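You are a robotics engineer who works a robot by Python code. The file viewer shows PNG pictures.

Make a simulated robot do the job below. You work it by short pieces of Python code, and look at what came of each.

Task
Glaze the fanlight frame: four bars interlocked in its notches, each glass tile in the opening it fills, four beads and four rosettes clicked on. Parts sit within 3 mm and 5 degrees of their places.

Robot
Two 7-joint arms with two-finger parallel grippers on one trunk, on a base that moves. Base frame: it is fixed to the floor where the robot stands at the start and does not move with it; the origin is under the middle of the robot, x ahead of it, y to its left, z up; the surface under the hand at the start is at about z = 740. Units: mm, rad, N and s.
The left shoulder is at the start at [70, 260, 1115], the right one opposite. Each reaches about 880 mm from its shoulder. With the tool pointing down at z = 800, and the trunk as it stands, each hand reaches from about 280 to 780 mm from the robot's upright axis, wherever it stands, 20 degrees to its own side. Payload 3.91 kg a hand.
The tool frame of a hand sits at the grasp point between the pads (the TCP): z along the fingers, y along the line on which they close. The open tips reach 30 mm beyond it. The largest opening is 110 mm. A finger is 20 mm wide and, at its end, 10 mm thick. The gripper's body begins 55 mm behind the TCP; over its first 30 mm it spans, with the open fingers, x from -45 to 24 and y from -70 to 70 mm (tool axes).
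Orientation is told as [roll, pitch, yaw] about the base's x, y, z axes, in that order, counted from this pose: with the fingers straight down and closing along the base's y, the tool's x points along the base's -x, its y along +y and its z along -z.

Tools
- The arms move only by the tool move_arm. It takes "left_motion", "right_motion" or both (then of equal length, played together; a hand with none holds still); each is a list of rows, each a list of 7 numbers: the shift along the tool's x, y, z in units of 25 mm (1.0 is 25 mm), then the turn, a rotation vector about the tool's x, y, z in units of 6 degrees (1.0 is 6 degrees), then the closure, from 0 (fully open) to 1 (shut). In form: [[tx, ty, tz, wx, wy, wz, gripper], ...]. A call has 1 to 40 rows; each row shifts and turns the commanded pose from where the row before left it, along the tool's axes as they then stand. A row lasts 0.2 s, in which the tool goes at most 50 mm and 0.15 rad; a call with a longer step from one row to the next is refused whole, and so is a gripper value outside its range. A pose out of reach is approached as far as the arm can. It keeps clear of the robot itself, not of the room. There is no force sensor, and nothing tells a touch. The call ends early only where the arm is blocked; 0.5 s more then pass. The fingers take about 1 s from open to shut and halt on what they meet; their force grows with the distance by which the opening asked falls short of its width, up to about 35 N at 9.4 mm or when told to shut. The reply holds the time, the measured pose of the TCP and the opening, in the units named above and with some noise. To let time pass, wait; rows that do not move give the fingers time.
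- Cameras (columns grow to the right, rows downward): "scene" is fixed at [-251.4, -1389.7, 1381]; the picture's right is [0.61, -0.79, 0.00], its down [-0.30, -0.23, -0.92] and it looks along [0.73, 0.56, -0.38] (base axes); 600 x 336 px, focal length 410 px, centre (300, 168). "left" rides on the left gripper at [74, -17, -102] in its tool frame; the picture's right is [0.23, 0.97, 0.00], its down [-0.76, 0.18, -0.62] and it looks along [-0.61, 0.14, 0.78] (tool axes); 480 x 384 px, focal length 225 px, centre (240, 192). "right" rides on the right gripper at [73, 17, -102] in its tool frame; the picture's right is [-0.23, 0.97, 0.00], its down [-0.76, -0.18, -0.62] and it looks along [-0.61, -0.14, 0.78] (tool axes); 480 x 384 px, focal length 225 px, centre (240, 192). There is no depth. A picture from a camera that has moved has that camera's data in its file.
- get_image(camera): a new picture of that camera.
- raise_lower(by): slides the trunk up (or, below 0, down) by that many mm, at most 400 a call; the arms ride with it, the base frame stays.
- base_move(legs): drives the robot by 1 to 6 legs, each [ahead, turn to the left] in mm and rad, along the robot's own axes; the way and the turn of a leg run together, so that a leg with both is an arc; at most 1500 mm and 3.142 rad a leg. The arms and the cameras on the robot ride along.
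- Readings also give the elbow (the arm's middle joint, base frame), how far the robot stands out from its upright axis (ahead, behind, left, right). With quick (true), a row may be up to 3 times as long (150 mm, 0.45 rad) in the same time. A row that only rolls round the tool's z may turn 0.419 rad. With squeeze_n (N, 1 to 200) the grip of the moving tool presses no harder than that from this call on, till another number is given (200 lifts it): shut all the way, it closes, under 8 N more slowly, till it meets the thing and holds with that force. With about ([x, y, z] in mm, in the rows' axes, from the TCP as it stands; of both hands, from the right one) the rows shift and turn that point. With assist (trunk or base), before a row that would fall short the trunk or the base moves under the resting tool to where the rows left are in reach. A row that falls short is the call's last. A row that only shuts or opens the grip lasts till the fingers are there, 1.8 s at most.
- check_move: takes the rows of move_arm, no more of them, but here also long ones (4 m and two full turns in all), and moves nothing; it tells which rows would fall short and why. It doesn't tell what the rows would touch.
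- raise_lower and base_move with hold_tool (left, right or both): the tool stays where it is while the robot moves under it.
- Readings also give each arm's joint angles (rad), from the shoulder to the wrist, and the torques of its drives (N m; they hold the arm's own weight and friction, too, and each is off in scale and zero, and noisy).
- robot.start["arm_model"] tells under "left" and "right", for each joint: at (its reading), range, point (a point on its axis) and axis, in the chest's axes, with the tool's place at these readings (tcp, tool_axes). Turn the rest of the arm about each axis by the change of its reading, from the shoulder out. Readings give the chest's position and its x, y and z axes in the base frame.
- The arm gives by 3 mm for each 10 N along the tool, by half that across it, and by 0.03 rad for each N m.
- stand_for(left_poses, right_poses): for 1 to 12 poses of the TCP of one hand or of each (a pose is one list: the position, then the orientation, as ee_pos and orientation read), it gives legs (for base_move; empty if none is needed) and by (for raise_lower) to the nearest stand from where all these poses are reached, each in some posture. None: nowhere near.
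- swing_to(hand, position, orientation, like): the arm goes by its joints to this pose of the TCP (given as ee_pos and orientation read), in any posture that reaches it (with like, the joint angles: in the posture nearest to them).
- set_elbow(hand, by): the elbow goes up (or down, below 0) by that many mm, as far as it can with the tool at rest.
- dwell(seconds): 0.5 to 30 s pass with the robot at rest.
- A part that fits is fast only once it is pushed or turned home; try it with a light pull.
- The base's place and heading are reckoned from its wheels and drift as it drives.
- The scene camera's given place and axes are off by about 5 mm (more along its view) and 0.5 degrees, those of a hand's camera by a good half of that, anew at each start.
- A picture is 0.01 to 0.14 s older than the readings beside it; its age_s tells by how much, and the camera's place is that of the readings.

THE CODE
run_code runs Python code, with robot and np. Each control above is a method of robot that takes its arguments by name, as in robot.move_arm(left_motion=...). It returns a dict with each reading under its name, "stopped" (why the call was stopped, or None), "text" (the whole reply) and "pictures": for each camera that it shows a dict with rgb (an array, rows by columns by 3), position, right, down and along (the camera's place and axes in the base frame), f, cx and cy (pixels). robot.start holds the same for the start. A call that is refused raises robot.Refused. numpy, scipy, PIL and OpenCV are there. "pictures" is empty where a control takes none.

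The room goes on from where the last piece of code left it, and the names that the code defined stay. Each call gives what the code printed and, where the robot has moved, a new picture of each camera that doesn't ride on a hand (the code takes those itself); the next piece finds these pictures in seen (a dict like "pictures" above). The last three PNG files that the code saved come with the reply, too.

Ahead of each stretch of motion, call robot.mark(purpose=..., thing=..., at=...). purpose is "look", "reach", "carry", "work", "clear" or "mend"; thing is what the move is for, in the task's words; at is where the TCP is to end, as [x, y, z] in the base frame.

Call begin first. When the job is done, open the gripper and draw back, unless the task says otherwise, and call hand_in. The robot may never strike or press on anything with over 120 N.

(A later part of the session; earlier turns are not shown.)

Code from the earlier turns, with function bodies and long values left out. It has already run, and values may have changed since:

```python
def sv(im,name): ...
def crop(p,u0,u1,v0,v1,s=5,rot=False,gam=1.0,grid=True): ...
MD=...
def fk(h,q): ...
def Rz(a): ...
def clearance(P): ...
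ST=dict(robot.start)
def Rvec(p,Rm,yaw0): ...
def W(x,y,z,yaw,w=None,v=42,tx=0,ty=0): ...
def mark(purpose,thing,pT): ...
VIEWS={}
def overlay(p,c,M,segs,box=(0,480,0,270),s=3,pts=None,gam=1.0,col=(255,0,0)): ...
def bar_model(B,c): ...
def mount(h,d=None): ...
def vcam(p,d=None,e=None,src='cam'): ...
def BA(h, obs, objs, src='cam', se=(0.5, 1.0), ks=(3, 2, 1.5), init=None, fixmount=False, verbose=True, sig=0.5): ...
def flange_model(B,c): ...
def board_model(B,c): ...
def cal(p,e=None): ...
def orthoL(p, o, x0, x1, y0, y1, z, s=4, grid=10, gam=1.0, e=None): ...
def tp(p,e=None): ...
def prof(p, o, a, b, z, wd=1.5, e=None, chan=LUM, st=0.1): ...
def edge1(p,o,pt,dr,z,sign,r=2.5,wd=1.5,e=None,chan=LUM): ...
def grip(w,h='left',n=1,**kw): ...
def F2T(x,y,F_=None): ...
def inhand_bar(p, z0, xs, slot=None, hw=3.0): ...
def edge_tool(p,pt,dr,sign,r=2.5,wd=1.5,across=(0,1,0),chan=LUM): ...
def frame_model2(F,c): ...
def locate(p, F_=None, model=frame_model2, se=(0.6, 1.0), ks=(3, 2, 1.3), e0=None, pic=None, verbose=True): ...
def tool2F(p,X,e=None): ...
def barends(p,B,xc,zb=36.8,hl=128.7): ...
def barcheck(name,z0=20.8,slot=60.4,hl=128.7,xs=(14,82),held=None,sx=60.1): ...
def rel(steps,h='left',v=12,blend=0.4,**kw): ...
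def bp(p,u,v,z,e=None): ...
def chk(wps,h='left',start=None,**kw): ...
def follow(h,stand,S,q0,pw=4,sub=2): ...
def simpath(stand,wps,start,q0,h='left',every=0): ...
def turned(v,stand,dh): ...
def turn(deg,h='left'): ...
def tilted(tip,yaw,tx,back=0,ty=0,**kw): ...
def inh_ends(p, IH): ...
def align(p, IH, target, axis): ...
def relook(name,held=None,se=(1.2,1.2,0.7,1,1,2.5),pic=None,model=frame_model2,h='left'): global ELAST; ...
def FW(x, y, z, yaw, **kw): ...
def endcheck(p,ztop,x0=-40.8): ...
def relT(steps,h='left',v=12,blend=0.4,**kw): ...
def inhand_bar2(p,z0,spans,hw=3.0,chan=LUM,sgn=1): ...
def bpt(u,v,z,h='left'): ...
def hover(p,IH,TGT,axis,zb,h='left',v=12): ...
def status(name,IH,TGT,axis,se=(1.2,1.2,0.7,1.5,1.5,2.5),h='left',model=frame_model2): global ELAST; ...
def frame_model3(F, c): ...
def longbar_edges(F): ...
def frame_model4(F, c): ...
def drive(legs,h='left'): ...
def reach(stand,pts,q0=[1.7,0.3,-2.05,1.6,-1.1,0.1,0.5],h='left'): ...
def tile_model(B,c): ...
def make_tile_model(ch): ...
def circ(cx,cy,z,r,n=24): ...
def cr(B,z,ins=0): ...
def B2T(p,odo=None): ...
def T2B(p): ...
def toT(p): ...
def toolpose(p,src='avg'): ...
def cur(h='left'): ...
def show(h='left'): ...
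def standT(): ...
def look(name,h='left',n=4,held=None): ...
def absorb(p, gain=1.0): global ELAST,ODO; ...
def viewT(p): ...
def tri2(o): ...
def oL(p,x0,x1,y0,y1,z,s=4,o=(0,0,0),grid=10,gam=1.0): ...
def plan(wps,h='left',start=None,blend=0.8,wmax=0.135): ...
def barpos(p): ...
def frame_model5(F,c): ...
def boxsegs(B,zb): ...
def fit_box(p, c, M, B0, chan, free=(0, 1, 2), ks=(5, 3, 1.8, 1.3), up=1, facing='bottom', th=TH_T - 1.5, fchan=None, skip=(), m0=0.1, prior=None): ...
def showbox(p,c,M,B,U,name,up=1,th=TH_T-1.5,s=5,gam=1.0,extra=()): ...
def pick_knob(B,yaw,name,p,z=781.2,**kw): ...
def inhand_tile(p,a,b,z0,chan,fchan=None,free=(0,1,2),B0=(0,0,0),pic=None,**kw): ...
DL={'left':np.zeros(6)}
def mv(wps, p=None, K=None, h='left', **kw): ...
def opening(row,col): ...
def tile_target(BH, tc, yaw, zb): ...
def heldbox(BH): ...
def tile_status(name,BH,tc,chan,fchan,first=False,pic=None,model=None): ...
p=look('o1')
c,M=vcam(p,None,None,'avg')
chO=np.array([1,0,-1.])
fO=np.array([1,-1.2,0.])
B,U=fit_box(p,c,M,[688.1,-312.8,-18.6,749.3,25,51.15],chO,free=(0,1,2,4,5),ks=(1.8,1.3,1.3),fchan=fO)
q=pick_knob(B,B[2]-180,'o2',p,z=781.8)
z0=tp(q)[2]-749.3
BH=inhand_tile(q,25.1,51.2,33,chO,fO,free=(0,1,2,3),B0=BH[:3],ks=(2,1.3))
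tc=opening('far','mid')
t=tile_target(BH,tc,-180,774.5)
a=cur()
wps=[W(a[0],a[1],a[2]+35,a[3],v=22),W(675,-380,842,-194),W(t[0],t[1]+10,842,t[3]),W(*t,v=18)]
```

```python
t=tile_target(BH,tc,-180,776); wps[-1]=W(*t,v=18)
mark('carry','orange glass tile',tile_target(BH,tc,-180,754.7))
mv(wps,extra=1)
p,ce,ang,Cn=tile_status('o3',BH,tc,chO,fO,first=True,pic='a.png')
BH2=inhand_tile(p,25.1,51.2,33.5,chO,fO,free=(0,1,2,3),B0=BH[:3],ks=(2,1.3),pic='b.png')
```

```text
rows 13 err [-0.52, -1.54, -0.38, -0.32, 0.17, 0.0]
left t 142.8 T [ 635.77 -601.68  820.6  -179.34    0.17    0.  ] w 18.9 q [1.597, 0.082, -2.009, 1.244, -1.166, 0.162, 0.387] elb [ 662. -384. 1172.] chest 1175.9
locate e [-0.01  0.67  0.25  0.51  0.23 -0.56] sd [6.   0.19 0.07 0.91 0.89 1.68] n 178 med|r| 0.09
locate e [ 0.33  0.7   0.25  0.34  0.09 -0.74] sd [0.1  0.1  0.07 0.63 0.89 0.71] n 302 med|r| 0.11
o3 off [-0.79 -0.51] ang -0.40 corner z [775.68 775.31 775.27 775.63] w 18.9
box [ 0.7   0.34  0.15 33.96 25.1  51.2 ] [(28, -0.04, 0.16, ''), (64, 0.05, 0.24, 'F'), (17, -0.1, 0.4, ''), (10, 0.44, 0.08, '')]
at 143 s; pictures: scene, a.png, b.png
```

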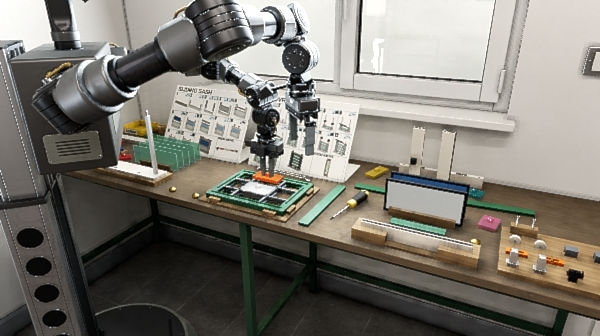

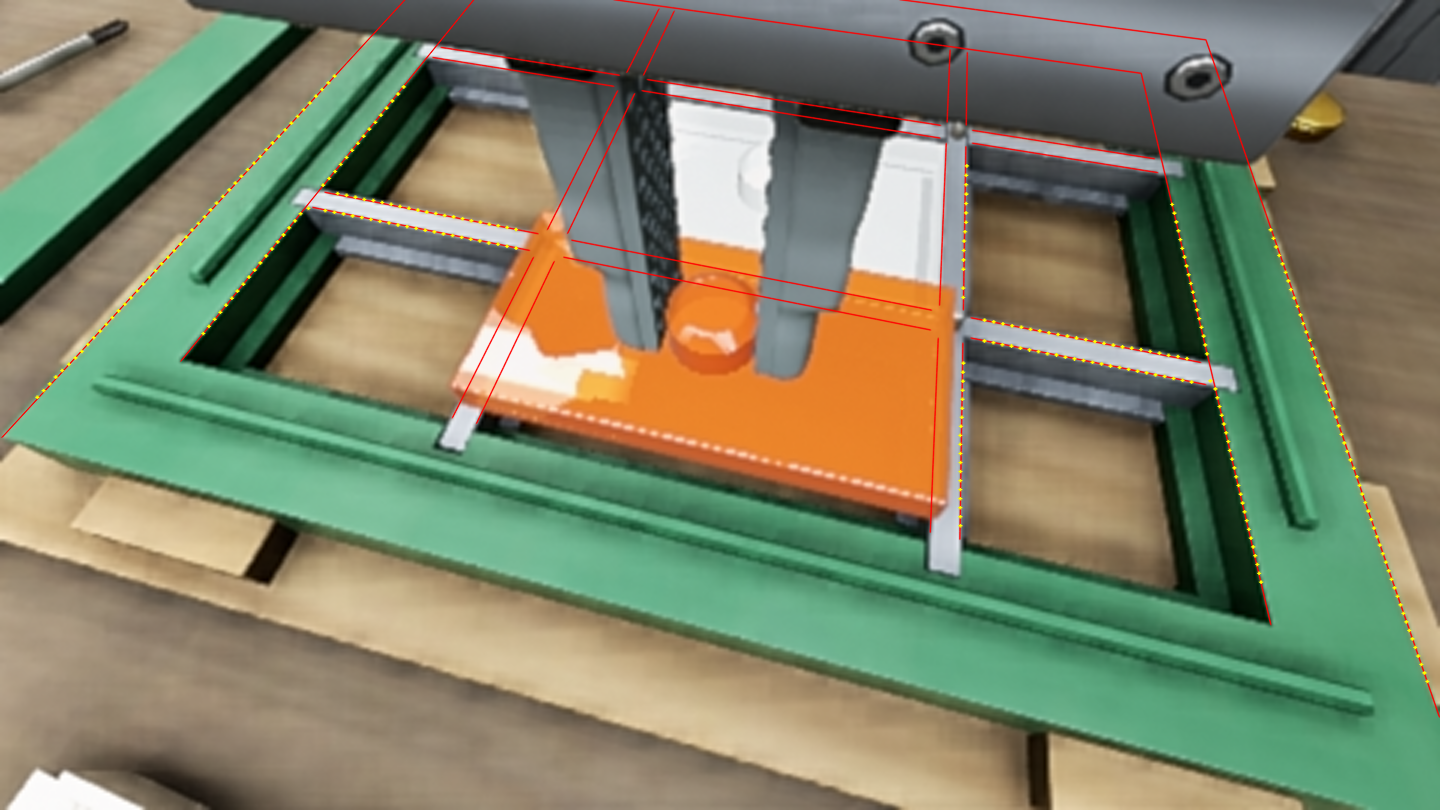

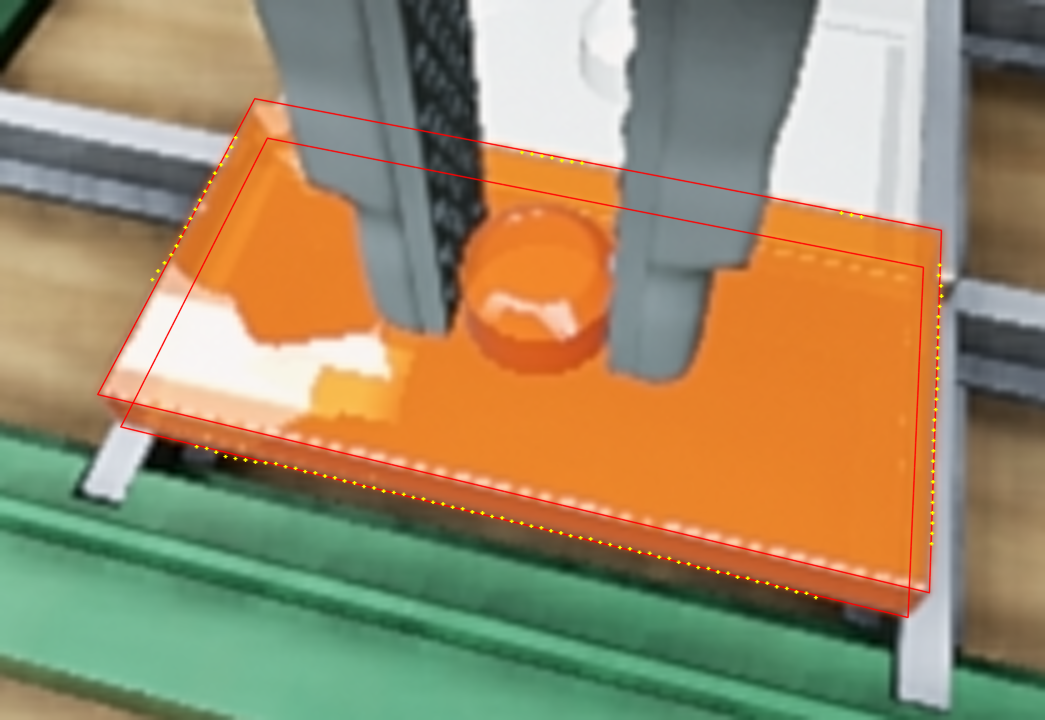

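```python
BH=(BH+BH2)/2
rel([(0.6,0.55,-6,0.35),(0.6,0.55,-12.5,0.35)],v=8,extra=1)
p,ce,ang,Cn=tile_status('o4',BH,tc,chO,fO)
print(tp(p,p['e']))
c,M=mount('left')
sv(overlay(p,c,M,boxsegs(BH,BH[3]+9.7)[:4],box=(100,400,50,250),s=4),'a.png')
```

```text
rows 4 err [-0.13, 1.19, -1.2, 0.05, 0.17, 0.12]
left t 143.7 T [ 636.23 -599.94  806.9  -178.94    0.17    0.12] w 18.9 q [1.574, 0.079, -2.016, 1.225, -1.152, 0.152, 0.382] elb [ 659. -383. 1163.] chest 1175.9
locate e [ 0.13  0.23  0.76 -0.04  0.25 -0.37] sd [0.07 0.07 0.05 0.54 1.14 0.52] n 454 med|r| 0.08
o4 off [0.19 0.24] ang 0.10 corner z [762.83 762.46 762.42 762.79] w 18.9
[ 636.49 -599.94  807.7  -178.95    0.2     0.05]
at 144 s; pictures: scene, a.png
```

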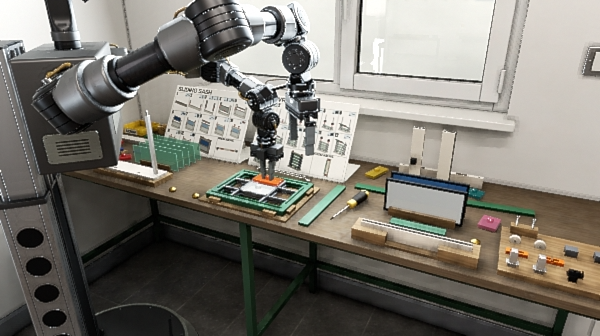

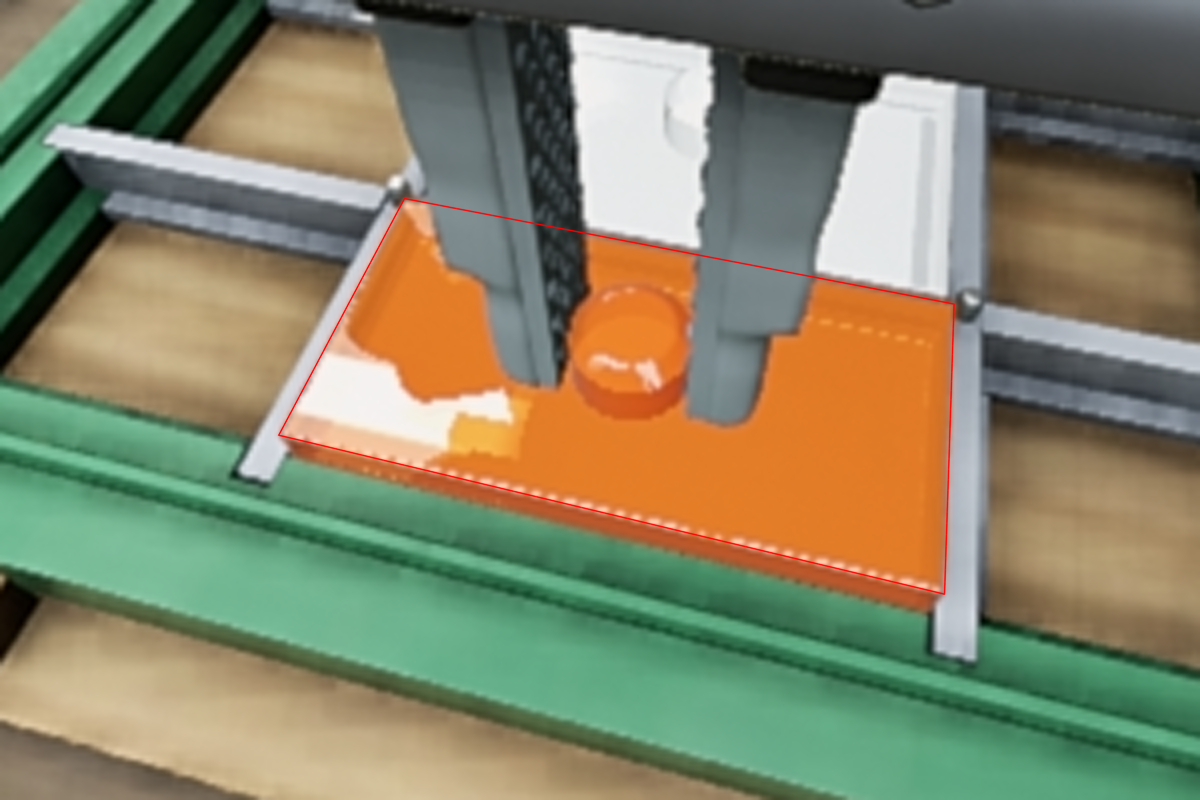

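```python
def seat(name,BH,tc,chan,fchan,zb,thing,model=None,w=34):
    rel([(0,0,754.7-1.4-zb,0)],v=7,extra=1)
    p,ce,ang,Cn=tile_status(name,BH,tc,chan,fchan,model=model); print(tp(p,p['e']))
    ok=Cn[:,2].max()<755.9
    if ok:
        absorb(p); a=cur(); mark('clear',thing,[a[0],a[1],a[2]+35]); grip(w); DL['left']=np.array([0,0,-0.6,0,0,0.])
        q=look(name+'r'); sv(crop(q,60,440,20,260,3),'b.png')
    else: sv(crop(p,60,440,20,260,3),'b.png')
    print('seated',ok); return ok
seat('o5',BH,tc,chO,fO,Cn[:,2].mean(),'orange glass tile')
```

```text
rows 4 err [2.05, -1.44, 1.13, 0.11, -0.12, 0.05]
left t 144.6 T [ 638.29 -601.38  798.7  -178.83   -0.12    0.05] w 18.9 q [1.557, 0.073, -2.023, 1.204, -1.14, 0.147, 0.372] elb [ 658. -382. 1158.] chest 1175.9
locate e [-0.58  0.46 -0.01  0.49  0.73 -0.4 ] sd [0.06 0.06 0.05 0.47 1.13 0.49] n 466 med|r| 0.07
o5 off [ 0.43 -0.74] ang 0.11 corner z [754.43 754.43 754.33 754.32] w 18.9
[ 636.8  -600.76  799.45 -178.94   -0.      0.12]
left t 145.2 T [ 636.11 -598.76  797.8  -178.85    0.06   -0.29] w 34.1 q [1.559, 0.073, -2.023, 1.21, -1.141, 0.14, 0.377] elb [ 658. -381. 1158.] chest 1175.9
seated True
at 145 s; pictures: scene, b.png
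```

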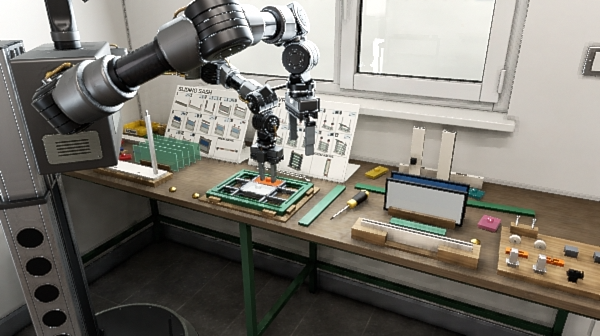

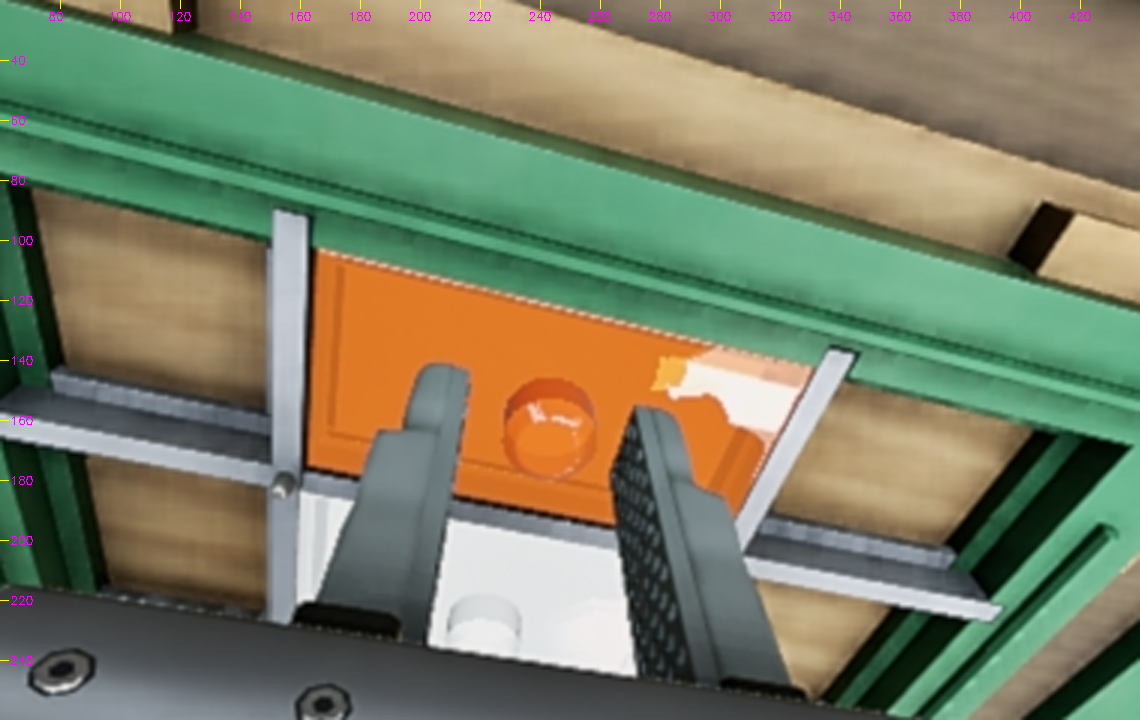

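```python
print(list(VIEWS.keys()))
for k,n in zip(['s0','e1','d1'],['a.png','b.png','c.png']):
    v=VIEWS[k]; print(k,v.get('hand'),np.round(v['position']))
    sv(crop(v,0,480,0,300,3),n)
```

```text
['f1', 'a1', 'f0', 'a2', 'a3', 'a4', 'a5', 'a5b', 'a6', 'a7', 'a8', 'a9', 's0', 'a10', 'e1', 'e2', 'e3', 'e4', 'e5', 'e6', 'e7', 'r1', 'e8', 'e9', 'e10', 'e11', 'd1', 'd2', 'd3', 'd4', 'd5', 'd6', 'd7', 'd8', 'd9', 'd10', 'd11', 'd12', 'r2', 'd13', 'c1', 'c2', 'c3', 'c4', 'c5', 'c6', 'c7', 'c8', 'c9', 'c10', 'c11', 'c12', 'c13', 'c14', 'c15', 'g1', 'w1', 'w2', 'w3', 'w4', 'w5', 'w6', 'o1', 'o2', 'o3', 'o4', 'o5', 'o5r']
s0 left [ 508.  109. 1201.]
e1 left [ 493.  402. 1052.]
d1 left [600. 406. 986.]
at 145 s; pictures: a.png, b.png, c.png
```

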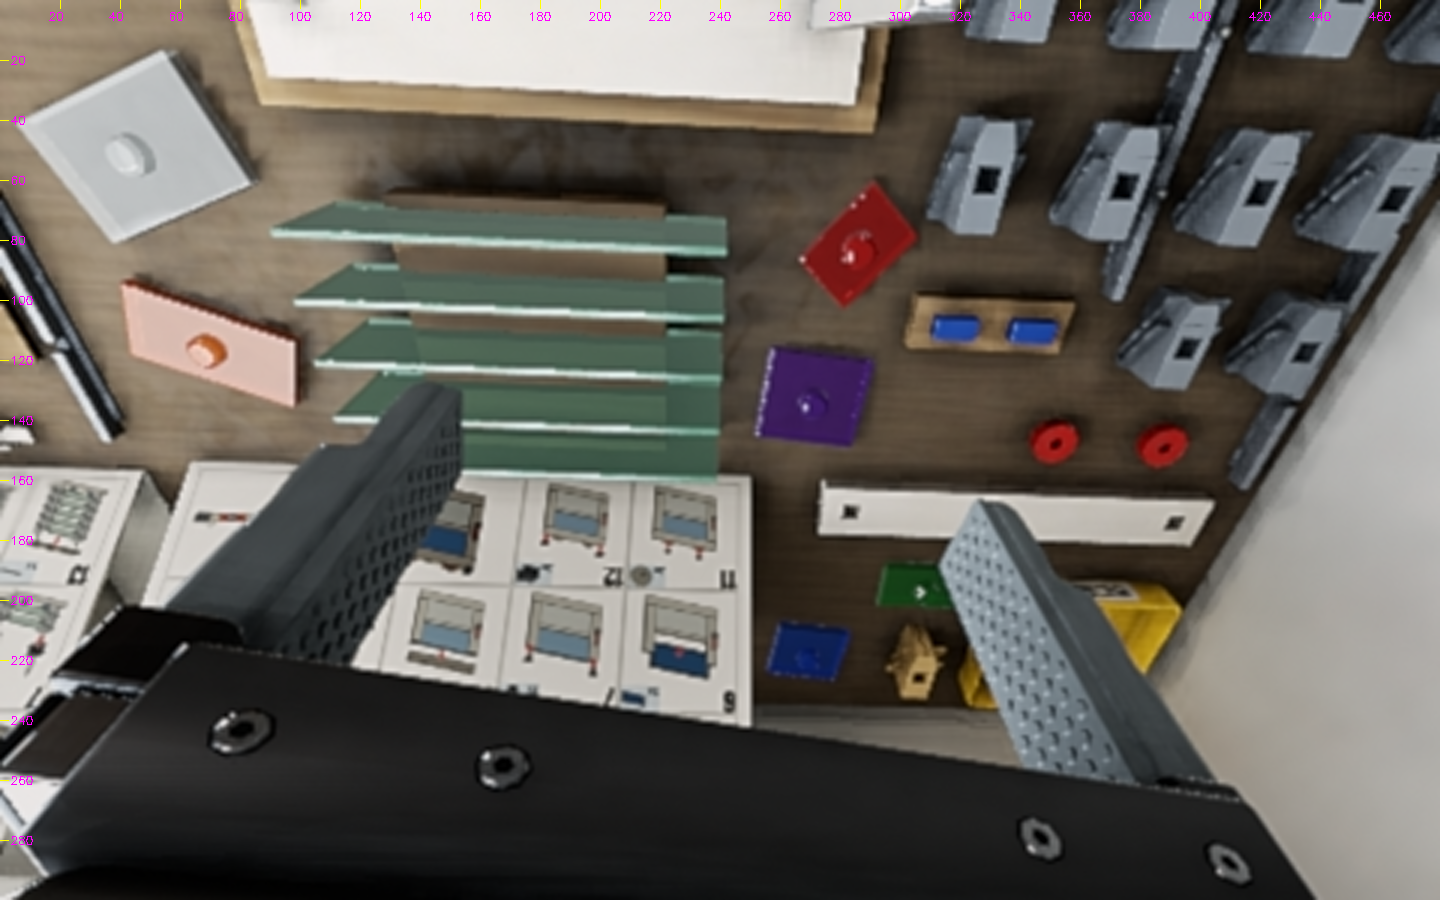

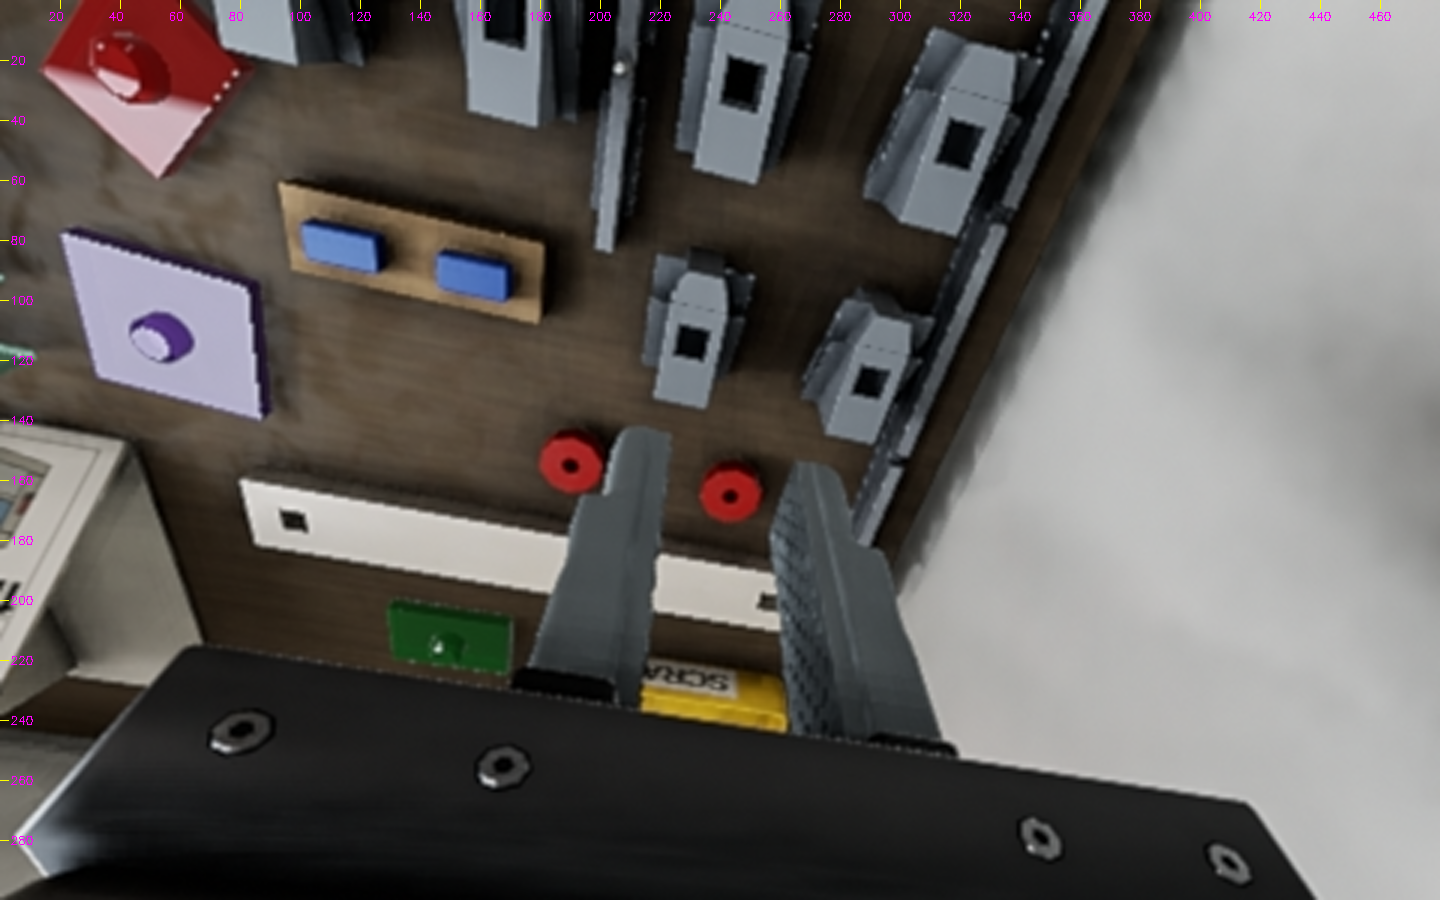

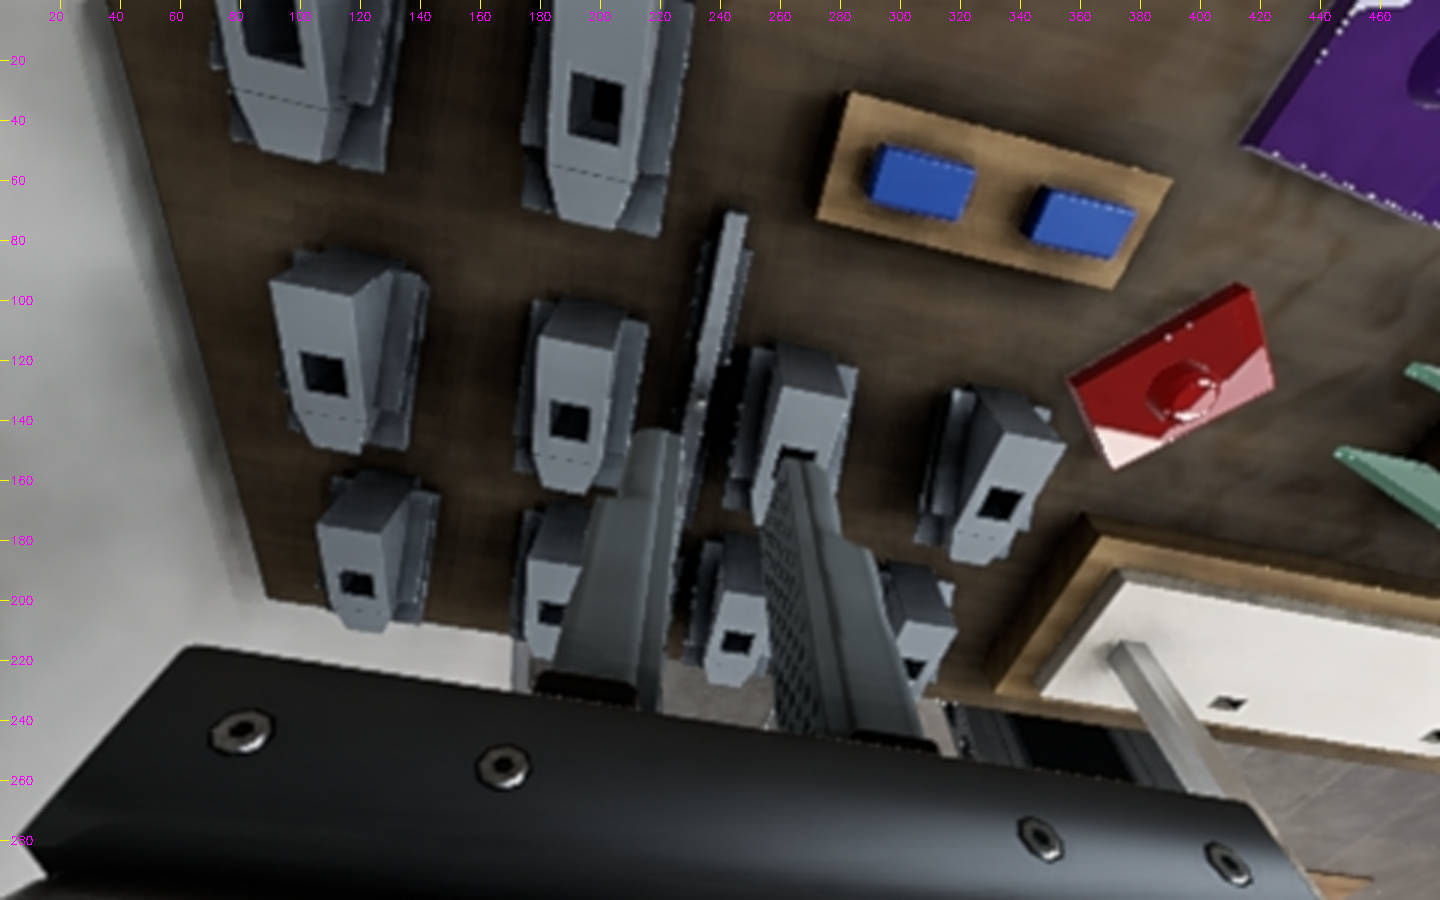

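```python
sv(oL(VIEWS['s0'],560,1080,-20,340,749.3,s=2.4,grid=20,gam=0.7),'a.png')
sv(oL(VIEWS['e1'],560,1080,-20,340,749.3,s=2.4,grid=20,gam=0.7),'b.png')
sv(oL(VIEWS['d1'],540,800,0,240,749.3,s=4,grid=20,gam=0.7),'c.png')
```

```text
at 145 s; pictures: a.png, b.png, c.png
```

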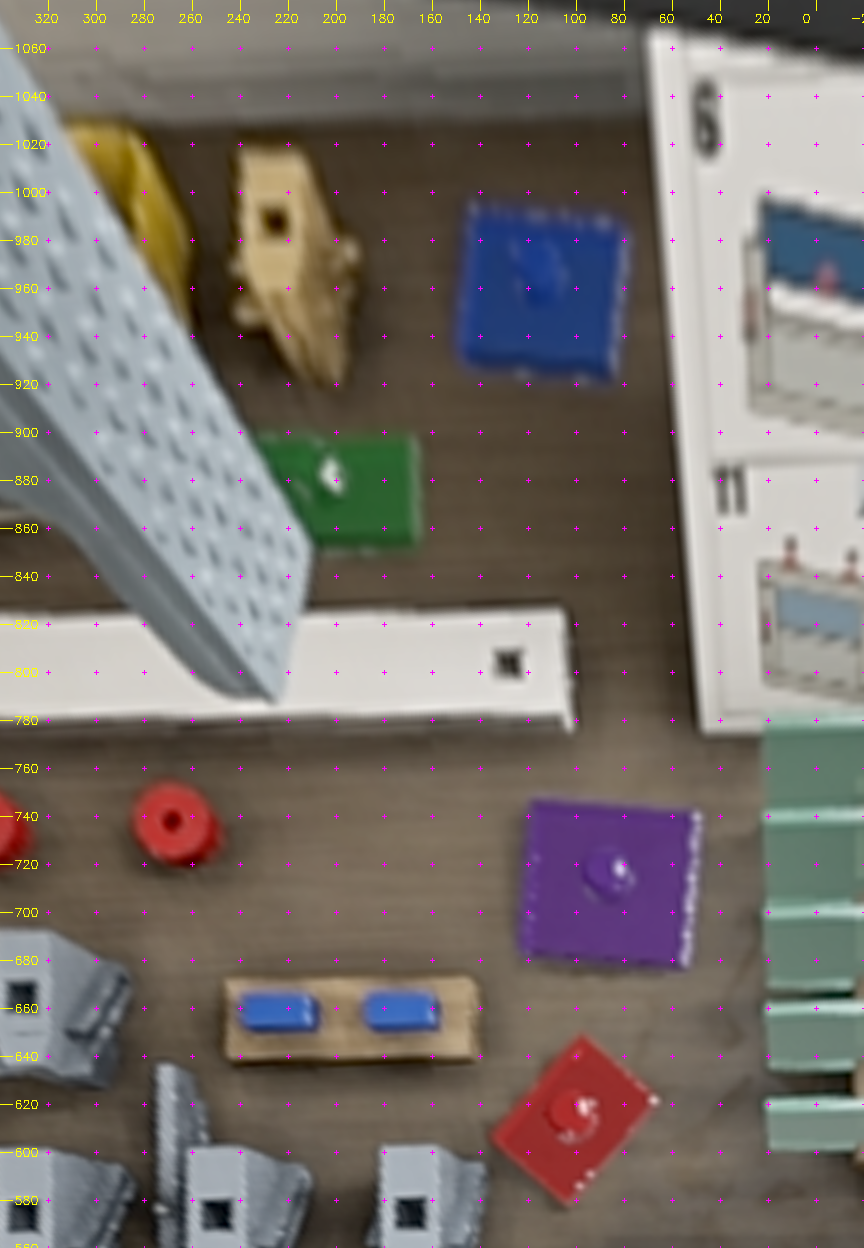

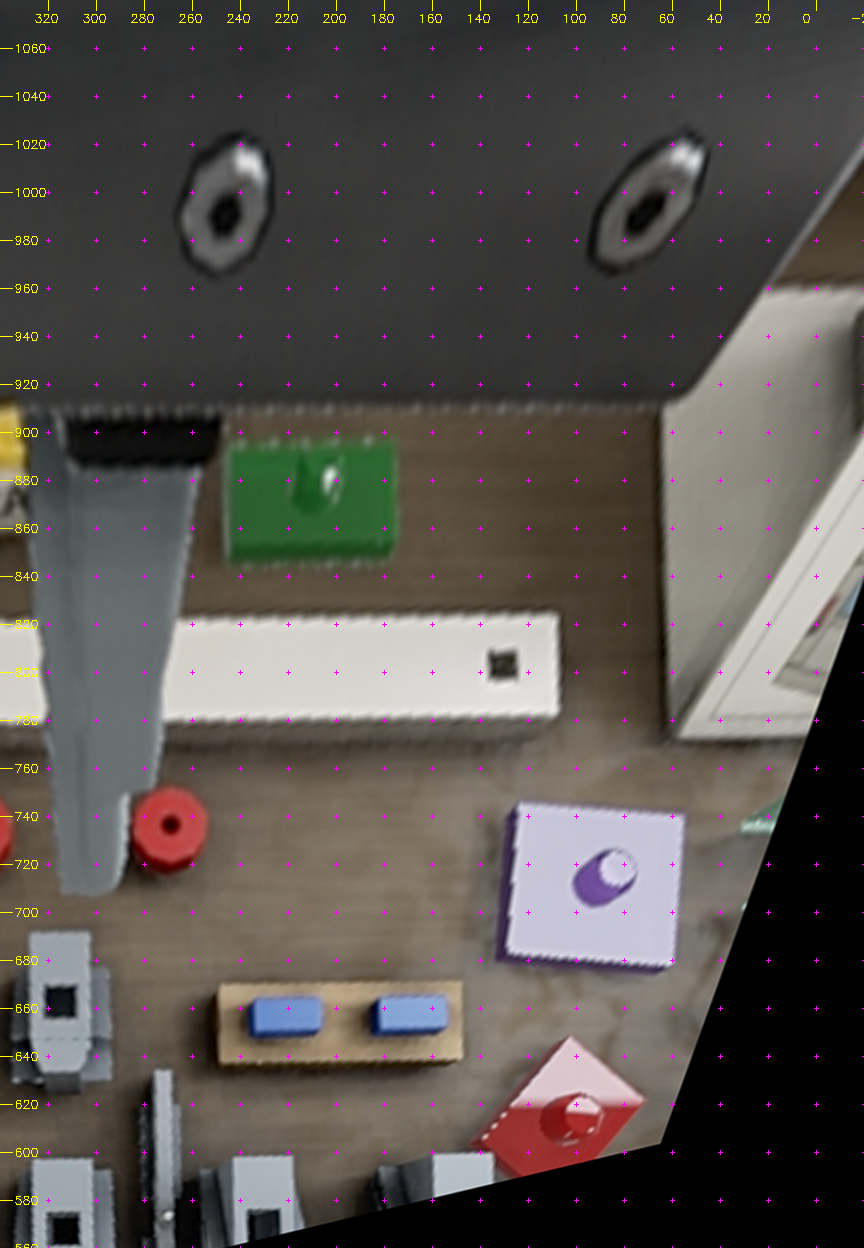

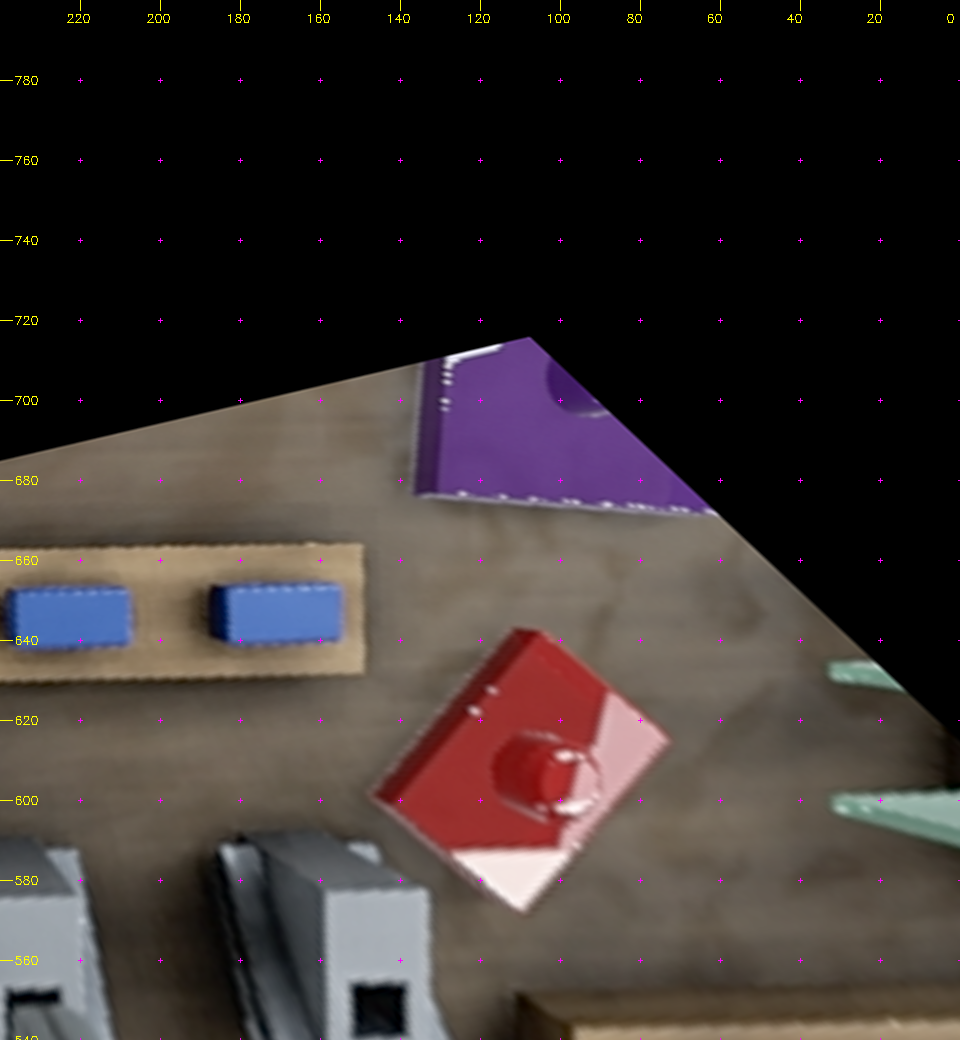

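```python
print(standT(), ST['robot x, y, heading']); print({k:ST[k] for k in ST if k not in('text','pictures')})
```

```text
(np.float64(153.39690904651312), np.float64(-264.3475731123499), np.float64(-0.7584869737878034), 1175.9) [199.8, -233.3, -0.556]
{'stopped': None, 'time': 145.2, 'left_ee_pos': [739.9, -463.8, 797.8], 'left_orientation': [-0.001, 0.005, -2.919], 'left_width': 34.1, 'left_joint angles': [1.559, 0.073, -2.023, 1.21, -1.141, 0.14, 0.377], 'left_joint torques': [26.82, 0.23, 6.09, -0.04, -0.25, 0.25, -0.03], 'left_elbow': [717.6, -246.5, 1158.3], 'right_ee_pos': [525.4, -790.4, 1063.4], 'right_orientation': [0.0, 0.001, -0.558], 'right_width': 110.0, 'right_joint angles': [2.091, 0.548, -2.002, 1.503, -1.463, 0.447, 2.454], 'right_joint torques': [23.54, -2.31, 5.38, -3.94, -0.14, -0.13, 0.06], 'right_elbow': [281.5, -795.1, 1330.3], 'trunk travel left (down, up)': [-685.0, 255.0], 'robot x, y, heading': [199.8, -233.3, -0.556], 'stands out': [644.0, 284.0, 340.0, 515.0], 'chest position': [198.4, -231.9, 1175.9], 'chest axes': [[0.8496, -0.5274, 0.0], [0.5274, 0.8496, 0.0001], [0.0, -0.0001, 1.0]], 'arm_model': {'left': {'at': [2.24746, 0.08587, -2.06839, 1.20306, -1.45997, 0.77405, 2.55691], 'range': [[-1.15192, 2.96706], [-0.40143, 2.56563], [-2.56563, 2.56563], [0.03491, 2.51327], [-1.46608, 1.46608], [-2.00713, 2.00713], [-3.00197, 3.00197]], 'point': [[69.8, 187.9, 0.1], [69.8, 260.3, 0.1], [157.9, 270.0, 70.9], [374.8, 265.6, 226.1], [535.5, 95.4, 229.5], [580.7, 125.3, 174.1], [580.7, 125.3, 119.1]], 'axis': [[0.0, -1.0, 0.0001], [-0.6263, 0.0001, 0.7796], [-0.7767, -0.0858, -0.624], [0.5184, 0.4755, -0.7107], [-0.5962, -0.3948, -0.6991], [-0.5519, 0.8339, -0.0003], [-0.0002, 0.0002, 1.0]], 'slides': [False, False, False, False, False, False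, False], 'tcp': [580.8, 125.2, -15.9], 'tool_axes': [[-1.0, -0.0001, -0.0002], [-0.0001, 1.0, -0.0002], [0.0002, -0.0002, -1.0]]}, 'right': {'at': [2.10853, 0.54489, -2.01533, 1.50325, -1.45997, 0.46234, 2.45254], 'range': [[-1.15192, 2.96706], [-0.40143, 2.56563], [-2.56563, 2.56563], [0.03491, 2.51327], [-1.46608, 1.46608], [-2.00713, 2.00713], [-3.00197, 3.00197]], 'point': [[69.8, -187.7, 0.1], [69.8, -260.0, 0.1], [153.1, -318.9, 49.9], [367.0, -432.2, 161.9], [543.9, -279.2, 152.7], [570.6, -301.2, 83.3], [570.6, -301.3, 28.3]], 'axis': [[0.0, -1.0, 0.0001], [0.5124, -0.0001, -0.8587], [0.7344, -0.5182, 0.4383], [-0.2713, 0.3678, 0.8895], [0.6907, -0.5692, 0.446], [0.6362, 0.7715, -0.0006], [-0.0004, -0.0005, -1.0]], 'slides': [False, False, False, False, False, False, False], 'tcp': [570.5, -301.3, -106.7], 'tool_axes': [[-1.0, 0.0005, 0.0004], [0.0005, 1.0, -0.0005], [-0.0004, -0.0005, -1.0]]}}, "left joints allow a turn about the tool's z of": [3.665, -2.793]}
at 145 s; pictures: none, as the robot has not moved
```

```python
def feas(stand,v,q0=None,h='left'):
    st=(stand[0],stand[1],np.deg2rad(stand[2]),stand[3] if len(stand)>3 else 1170)
    q0=[1.7,0.3,-2.05,1.6,-1.1,0.1,0.5] if q0 is None else q0
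    s0=np.r_[fk(h,q0)[0]@Rz(st[2]).T+[st[0],st[1],st[3]],0,0,0]; Rm=Rz(st[2])@fk(h,q0)[1]; s0=Rvec(s0[:3],Rm,-180)
    v6=np.r_[v,0,0][:6]; o=follow(h,st,list(np.linspace(s0,v6,10))+[v6]*2,q0,sub=1)[-1]
    m=MD[h]; mg=np.minimum(o[1]-m['rg'][:,0],m['rg'][:,1]-o[1])
    return o[0],o[1],mg.min(),clearance(o[2]),o[2][3]
def Op(r,c,z=799,yaw=-179): x=F2T(*opening(r,c)); return (x[0],x[1],z,yaw)
TG={'red':(613,103,782,-132),'nl':Op('near','left'),'pur':(712,90,782,-184),'mr':Op('mid','right'),'grn':(873,208,782,-180),'nr':Op('near','right'),'blu':(960,114,782,-97),'ml':Op('mid','left')}
import time; t0=time.time()
for k,v in TG.items():
    hs=range(-10,61,10) if v[1]>0 else range(-70,-9,10)
    print(k,np.round(v))
    for hd in hs:
        ok,q,mg,cl,el=feas((153,-264,hd),v); print('   ',hd,ok,np.round(q,2).tolist(),round(mg,2),np.round(cl),np.round(el))
print(time.time()-t0)
```

```text
red [ 613  103  782 -132]
    -10 True [1.42, 1.18, -1.86, 1.99, -1.2, -0.22, 0.23] 0.26 [ 51. 102.] [ 493.  283. 1136.]
    0 True [1.54, 0.88, -2.0, 1.85, -1.14, -0.14, 0.21] 0.32 [ 51. 114.] [ 484.  271. 1149.]
    10 True [1.57, 0.6, -2.04, 1.68, -1.1, -0.05, 0.16] 0.36 [ 49. 135.] [ 466.  250. 1156.]
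    20 True [1.57, 0.33, -2.05, 1.47, -1.09, 0.05, 0.06] 0.38 [ 39. 163.] [ 440.  222. 1155.]
    30 True [1.54, 0.06, -2.05, 1.2, -1.11, 0.15, -0.09] 0.35 [ 27. 202.] [ 413.  183. 1146.]
    40 True [1.51, -0.24, -2.12, 0.84, -1.12, 0.3, -0.27] 0.16 [  7. 262.] [ 389.  123. 1133.]
    50 False [1.43, -0.39, -1.93, 0.66, -1.21, 0.15, -0.5] 0.01 [ -3. 282.] [ 344.  103. 1113.]
    60 False [1.22, -0.39, -1.34, 0.64, -1.42, -0.44, -0.85] 0.01 [ -2. 251.] [ 272.  118. 1062.]
nl [ 510. -514.  799. -179.]
    -70 True [1.63, 0.61, -2.17, 2.31, -1.1, -0.33, 1.28] 0.2 [115. 865.] [ 716. -480. 1172.]
    -60 True [1.64, 0.41, -2.13, 2.15, -1.08, -0.23, 1.16] 0.36 [103. 826.] [ 702. -441. 1177.]
    -50 True [1.63, 0.22, -2.09, 1.98, -1.08, -0.14, 1.03] 0.39 [ 97. 787.] [ 681. -402. 1179.]
    -40 True [1.63, 0.03, -2.06, 1.8, -1.08, -0.05, 0.89] 0.38 [ 94. 751.] [ 653. -366. 1176.]
    -30 True [1.61, -0.16, -2.03, 1.6, -1.1, 0.02, 0.73] 0.24 [ 91. 720.] [ 619. -335. 1170.]
    -20 True [1.58, -0.36, -2.01, 1.39, -1.14, 0.09, 0.56] 0.05 [ 86. 695.] [ 578. -310. 1161.]
    -10 False [1.31, -0.39, -1.63, 1.22, -1.46, -0.24, 0.22] 0.01 [ 14. 632.] [ 558. -247. 1081.]
pur [ 712   90  782 -184]
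    -10 True [1.51, 0.97, -1.94, 1.62, -1.15, -0.05, -0.82] 0.31 [103. 155.] [ 551.  230. 1145.]
    0 True [1.55, 0.67, -2.02, 1.43, -1.12, 0.04, -0.86] 0.35 [ 99. 176.] [ 537.  209. 1150.]
    10 True [1.54, 0.37, -2.04, 1.18, -1.11, 0.15, -0.96] 0.36 [ 78. 209.] [ 514.  176. 1146.]
    20 True [1.52, 0.03, -2.12, 0.83, -1.11, 0.32, -1.11] 0.36 [ 45. 264.] [ 489.  121. 1134.]
    30 False [1.45, -0.35, -2.56, 0.4, -0.94, 0.77, -1.09] 0.01 [  4. 321.] [ 454.   42. 1103.]
    40 False [1.56, -0.39, -2.56, 0.68, -0.67, 0.66, -0.89] 0.01 [  3. 304.] [ 405.   78. 1140.]
    50 False [1.42, -0.39, -2.01, 0.62, -1.29, 0.39, -1.41] 0.01 [ -7. 282.] [ 343.  103. 1107.]
    60 False [1.18, -0.39, -1.32, 0.65, -1.31, -0.44, -1.83] 0.01 [ -8. 256.] [ 270.  114. 1050.]
mr [ 573. -695.  799. -179.]
    -70 True [1.61, 0.48, -2.06, 1.57, -1.1, 0.04, 0.75] 0.37 [117. 901.] [ 683. -516. 1171.]
    -60 True [1.6, 0.21, -2.07, 1.32, -1.1, 0.14, 0.63] 0.37 [107. 879.] [ 647. -494. 1166.]
    -50 True [1.56, -0.08, -2.08, 1.01, -1.13, 0.26, 0.46] 0.32 [102. 859.] [ 595. -474. 1153.]
    -40 False [1.56, -0.39, -2.32, 0.7, -1.01, 0.53, 0.4] 0.01 [106. 840.] [ 529. -455. 1144.]
    -30 False [1.41, -0.39, -1.73, 0.67, -1.27, -0.02, 0.04] 0.01 [ 80. 775.] [ 546. -390. 1112.]
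    -20 False [1.25, -0.39, -1.43, 0.72, -1.46, -0.3, -0.18] 0.01 [ 31. 701.] [ 551. -316. 1068.]
    -10 False [1.18, -0.39, -1.45, 0.85, -1.46, -0.25, -0.24] 0.01 [-16. 630.] [ 546. -245. 1045.]
grn [ 873  208  782 -180]
    -10 False [1.38, 0.5, -2.56, 0.24, -0.87, 0.93, -1.19] 0.01 [ 21. 206.] [ 620.   85. 1080.]
    0 False [1.5, 0.36, -2.56, 0.5, -0.7, 0.8, -0.97] 0.01 [ 48. 220.] [ 580.  113. 1118.]
    10 False [1.42, 0.09, -2.56, 0.22, -0.74, 0.94, -1.01] 0.01 [ 10. 228.] [ 538.   84. 1086.]
    20 False [1.42, -0.09, -2.56, 0.19, -0.66, 0.98, -0.91] 0.01 [ 10. 234.] [ 492.   81. 1089.]
    30 False [1.57, -0.14, -2.56, 0.61, -0.38, 0.78, -0.61] 0.01 [ 55. 240.] [ 441.  123. 1146.]
    40 False [1.44, -0.39, -2.56, 0.21, -0.49, 1.0, -0.71] 0.01 [ 13. 239.] [ 400.   74. 1100.]
    50 False [1.44, -0.39, -2.56, 0.33, -0.42, 0.72, -1.02] 0.01 [ 50. 181.] [ 338.  112. 1099.]
    60 False [1.66, -0.39, -2.56, 0.91, -0.22, 0.34, -0.82] 0.01 [ 69. 208.] [ 273.  145. 1175.]
nr [ 512. -696.  799. -179.]
    -70 True [1.62, 0.38, -2.07, 1.64, -1.09, 0.02, 0.92] 0.38 [119. 927.] [ 652. -542. 1174.]
    -60 True [1.6, 0.12, -2.06, 1.4, -1.09, 0.11, 0.79] 0.37 [109. 898.] [ 620. -513. 1168.]
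    -50 True [1.57, -0.14, -2.06, 1.12, -1.13, 0.21, 0.62] 0.26 [105. 870.] [ 575. -485. 1156.]
    -40 False [1.45, -0.39, -1.86, 0.68, -1.31, 0.11, 0.25] 0.01 [100. 841.] [ 520. -456. 1119.]
    -30 False [1.28, -0.39, -1.41, 0.71, -1.46, -0.35, 0.02] 0.01 [ 64. 771.] [ 539. -386. 1077.]
    -20 False [1.2, -0.39, -1.44, 0.84, -1.46, -0.3, -0.05] 0.01 [ 22. 699.] [ 546. -314. 1052.]
    -10 False [1.14, -0.39, -1.47, 0.96, -1.46, -0.23, -0.12] 0.01 [-27. 629.] [ 540. -244. 1030.]
blu [960 114 782 -97]
    -10 False [1.49, 0.41, -2.56, 0.47, -0.65, 0.82, 0.63] 0.01 [ 54. 314.] [ 636.   51. 1116.]
    0 False [1.43, 0.15, -2.56, 0.26, -0.7, 0.87, 0.58] 0.01 [ 28. 312.] [ 592.   37. 1092.]
    10 False [1.44, -0.02, -2.56, 0.26, -0.65, 0.83, 0.63] 0.01 [ 20. 311.] [ 547.   43. 1096.]
    20 False [1.55, -0.11, -2.56, 0.53, -0.33, 0.86, 1.02] 0.01 [ 50. 307.] [ 501.   78. 1138.]
    30 False [1.45, -0.36, -2.56, 0.21, -0.47, 0.96, 0.87] 0.01 [ 11. 314.] [ 454.   40. 1101.]
    40 False [1.41, -0.39, -2.56, 0.25, -0.45, 0.72, 0.53] 0.01 [ -3. 252.] [ 399.   73. 1091.]
    50 False [1.48, -0.39, -2.56, 0.47, -0.23, 0.65, 0.6] 0.01 [ 38. 213.] [ 339.  114. 1112.]
    60 False [1.41, -0.39, -1.87, 0.7, -1.31, 0.43, 0.06] 0.01 [ 19. 255.] [ 278.  129. 1107.]
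ml [ 571. -513.  799. -179.]
    -70 True [1.61, 0.81, -2.11, 2.23, -1.14, -0.28, 1.02] 0.28 [109. 801.] [ 758. -416. 1165.]
    -60 True [1.63, 0.57, -2.1, 2.08, -1.1, -0.19, 0.94] 0.37 [ 98. 776.] [ 738. -391. 1174.]
    -50 True [1.63, 0.35, -2.09, 1.9, -1.08, -0.1, 0.83] 0.38 [ 93. 749.] [ 711. -364. 1178.]
    -40 True [1.62, 0.13, -2.06, 1.7, -1.08, -0.01, 0.7] 0.39 [ 91. 722.] [ 678. -337. 1176.]
    -30 True [1.61, -0.09, -2.04, 1.49, -1.1, 0.07, 0.55] 0.31 [ 87. 698.] [ 638. -313. 1169.]
    -20 True [1.57, -0.31, -2.03, 1.24, -1.14, 0.15, 0.37] 0.09 [ 81. 681.] [ 590. -296. 1158.]
    -10 False [1.32, -0.39, -1.58, 1.0, -1.46, -0.25, -0.01] 0.01 [ 17. 632.] [ 559. -247. 1085.]
10.505306720733643
at 145 s; pictures: none, as the robot has not moved
```

```python
for k in ['red','pur','grn','blu']:
    v=TG[k]; print(k,np.round(v))
    for hd in (-50,-43,-35,-30,-25,-20,-15):
        ok,q,mg,cl,el=feas((153,-264,hd),v); print('   ',hd,ok,np.round(q,2).tolist(),round(mg,2),np.round(cl),np.round(el))
```

```text
red [ 613  103  782 -132]
    -50 True [1.07, 2.18, -2.16, 2.14, -0.55, -0.21, -0.11] 0.37 [ 51. 189.] [ 531.  196. 1248.]
    -43 True [0.97, 2.02, -1.97, 2.17, -0.62, -0.25, -0.01] 0.34 [ 51. 166.] [ 536.  219. 1238.]
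    -35 True [0.97, 1.84, -1.76, 2.18, -0.83, -0.27, 0.09] 0.33 [ 51. 134.] [ 521.  251. 1206.]
    -30 True [1.02, 1.72, -1.68, 2.17, -0.97, -0.28, 0.14] 0.35 [ 51. 118.] [ 511.  267. 1181.]
    -25 True [1.08, 1.59, -1.63, 2.14, -1.09, -0.27, 0.18] 0.37 [ 51. 107.] [ 503.  278. 1158.]
    -20 True [1.16, 1.46, -1.62, 2.1, -1.18, -0.27, 0.2] 0.28 [ 51. 101.] [ 497.  284. 1139.]
    -15 True [1.28, 1.32, -1.71, 2.05, -1.23, -0.25, 0.22] 0.24 [51. 99.] [ 493.  286. 1131.]
pur [ 712   90  782 -184]
    -50 True [0.96, 2.0, -1.92, 1.93, -0.63, -0.04, -0.92] 0.56 [128. 219.] [ 596.  166. 1238.]
    -43 True [0.97, 1.87, -1.74, 1.93, -0.81, -0.08, -0.88] 0.58 [111. 187.] [ 583.  198. 1212.]
    -35 True [1.04, 1.68, -1.61, 1.9, -1.01, -0.12, -0.85] 0.45 [ 95. 159.] [ 569.  226. 1174.]
    -30 True [1.11, 1.55, -1.58, 1.86, -1.12, -0.14, -0.84] 0.34 [ 89. 149.] [ 562.  236. 1153.]
    -25 True [1.19, 1.41, -1.59, 1.81, -1.2, -0.15, -0.83] 0.27 [ 87. 143.] [ 558.  242. 1136.]
    -20 True [1.35, 1.27, -1.74, 1.76, -1.21, -0.13, -0.82] 0.26 [ 91. 144.] [ 556.  241. 1134.]
    -15 True [1.46, 1.12, -1.87, 1.69, -1.18, -0.1, -0.82] 0.28 [ 97. 148.] [ 555.  237. 1140.]
grn [ 873  208  782 -180]
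    -50 True [0.91, 1.69, -1.94, 0.96, -0.66, 0.59, -1.16] 0.62 [105. 202.] [ 674.  110. 1172.]
    -43 True [0.92, 1.55, -1.62, 0.86, -0.99, 0.42, -1.38] 0.47 [ 79. 202.] [ 661.  135. 1146.]
    -35 True [1.22, 1.34, -1.74, 0.74, -1.16, 0.31, -1.49] 0.31 [ 63. 202.] [ 655.  144. 1125.]
    -30 True [1.36, 1.19, -1.93, 0.69, -1.14, 0.36, -1.46] 0.33 [ 61. 202.] [ 653.  141. 1124.]
    -25 True [1.43, 1.03, -2.11, 0.62, -1.08, 0.47, -1.4] 0.38 [ 59. 202.] [ 652.  132. 1124.]
    -20 True [1.47, 0.85, -2.33, 0.56, -0.97, 0.64, -1.28] 0.23 [ 56. 202.] [ 647.  120. 1121.]
    -15 True [1.47, 0.68, -2.56, 0.49, -0.81, 0.81, -1.11] 0.01 [ 49. 202.] [ 637.  108. 1113.]
blu [960 114 782 -97]
    -50 True [1.17, 1.36, -2.05, 0.51, -0.97, 0.67, 0.14] 0.48 [ 98. 296.] [ 735.   14. 1116.]
    -43 True [1.35, 1.18, -2.29, 0.5, -0.93, 0.71, 0.22] 0.28 [103. 296.] [ 729.   22. 1115.]
    -35 True [1.43, 0.96, -2.54, 0.48, -0.77, 0.84, 0.43] 0.02 [ 88. 296.] [ 716.   25. 1111.]
    -30 False [1.33, 0.77, -2.56, 0.24, -0.79, 0.98, 0.41] 0.01 [ 69. 297.] [ 702.   10. 1078.]
    -25 False [1.44, 0.71, -2.56, 0.42, -0.75, 0.85, 0.48] 0.01 [ 68. 303.] [ 690.   31. 1105.]
    -20 False [1.49, 0.63, -2.56, 0.52, -0.7, 0.79, 0.55] 0.01 [ 66. 308.] [ 673.   46. 1120.]
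    -15 False [1.48, 0.51, -2.56, 0.46, -0.69, 0.82, 0.58] 0.01 [ 57. 311.] [ 655.   45. 1113.]
at 145 s; pictures: none, as the robot has not moved
```

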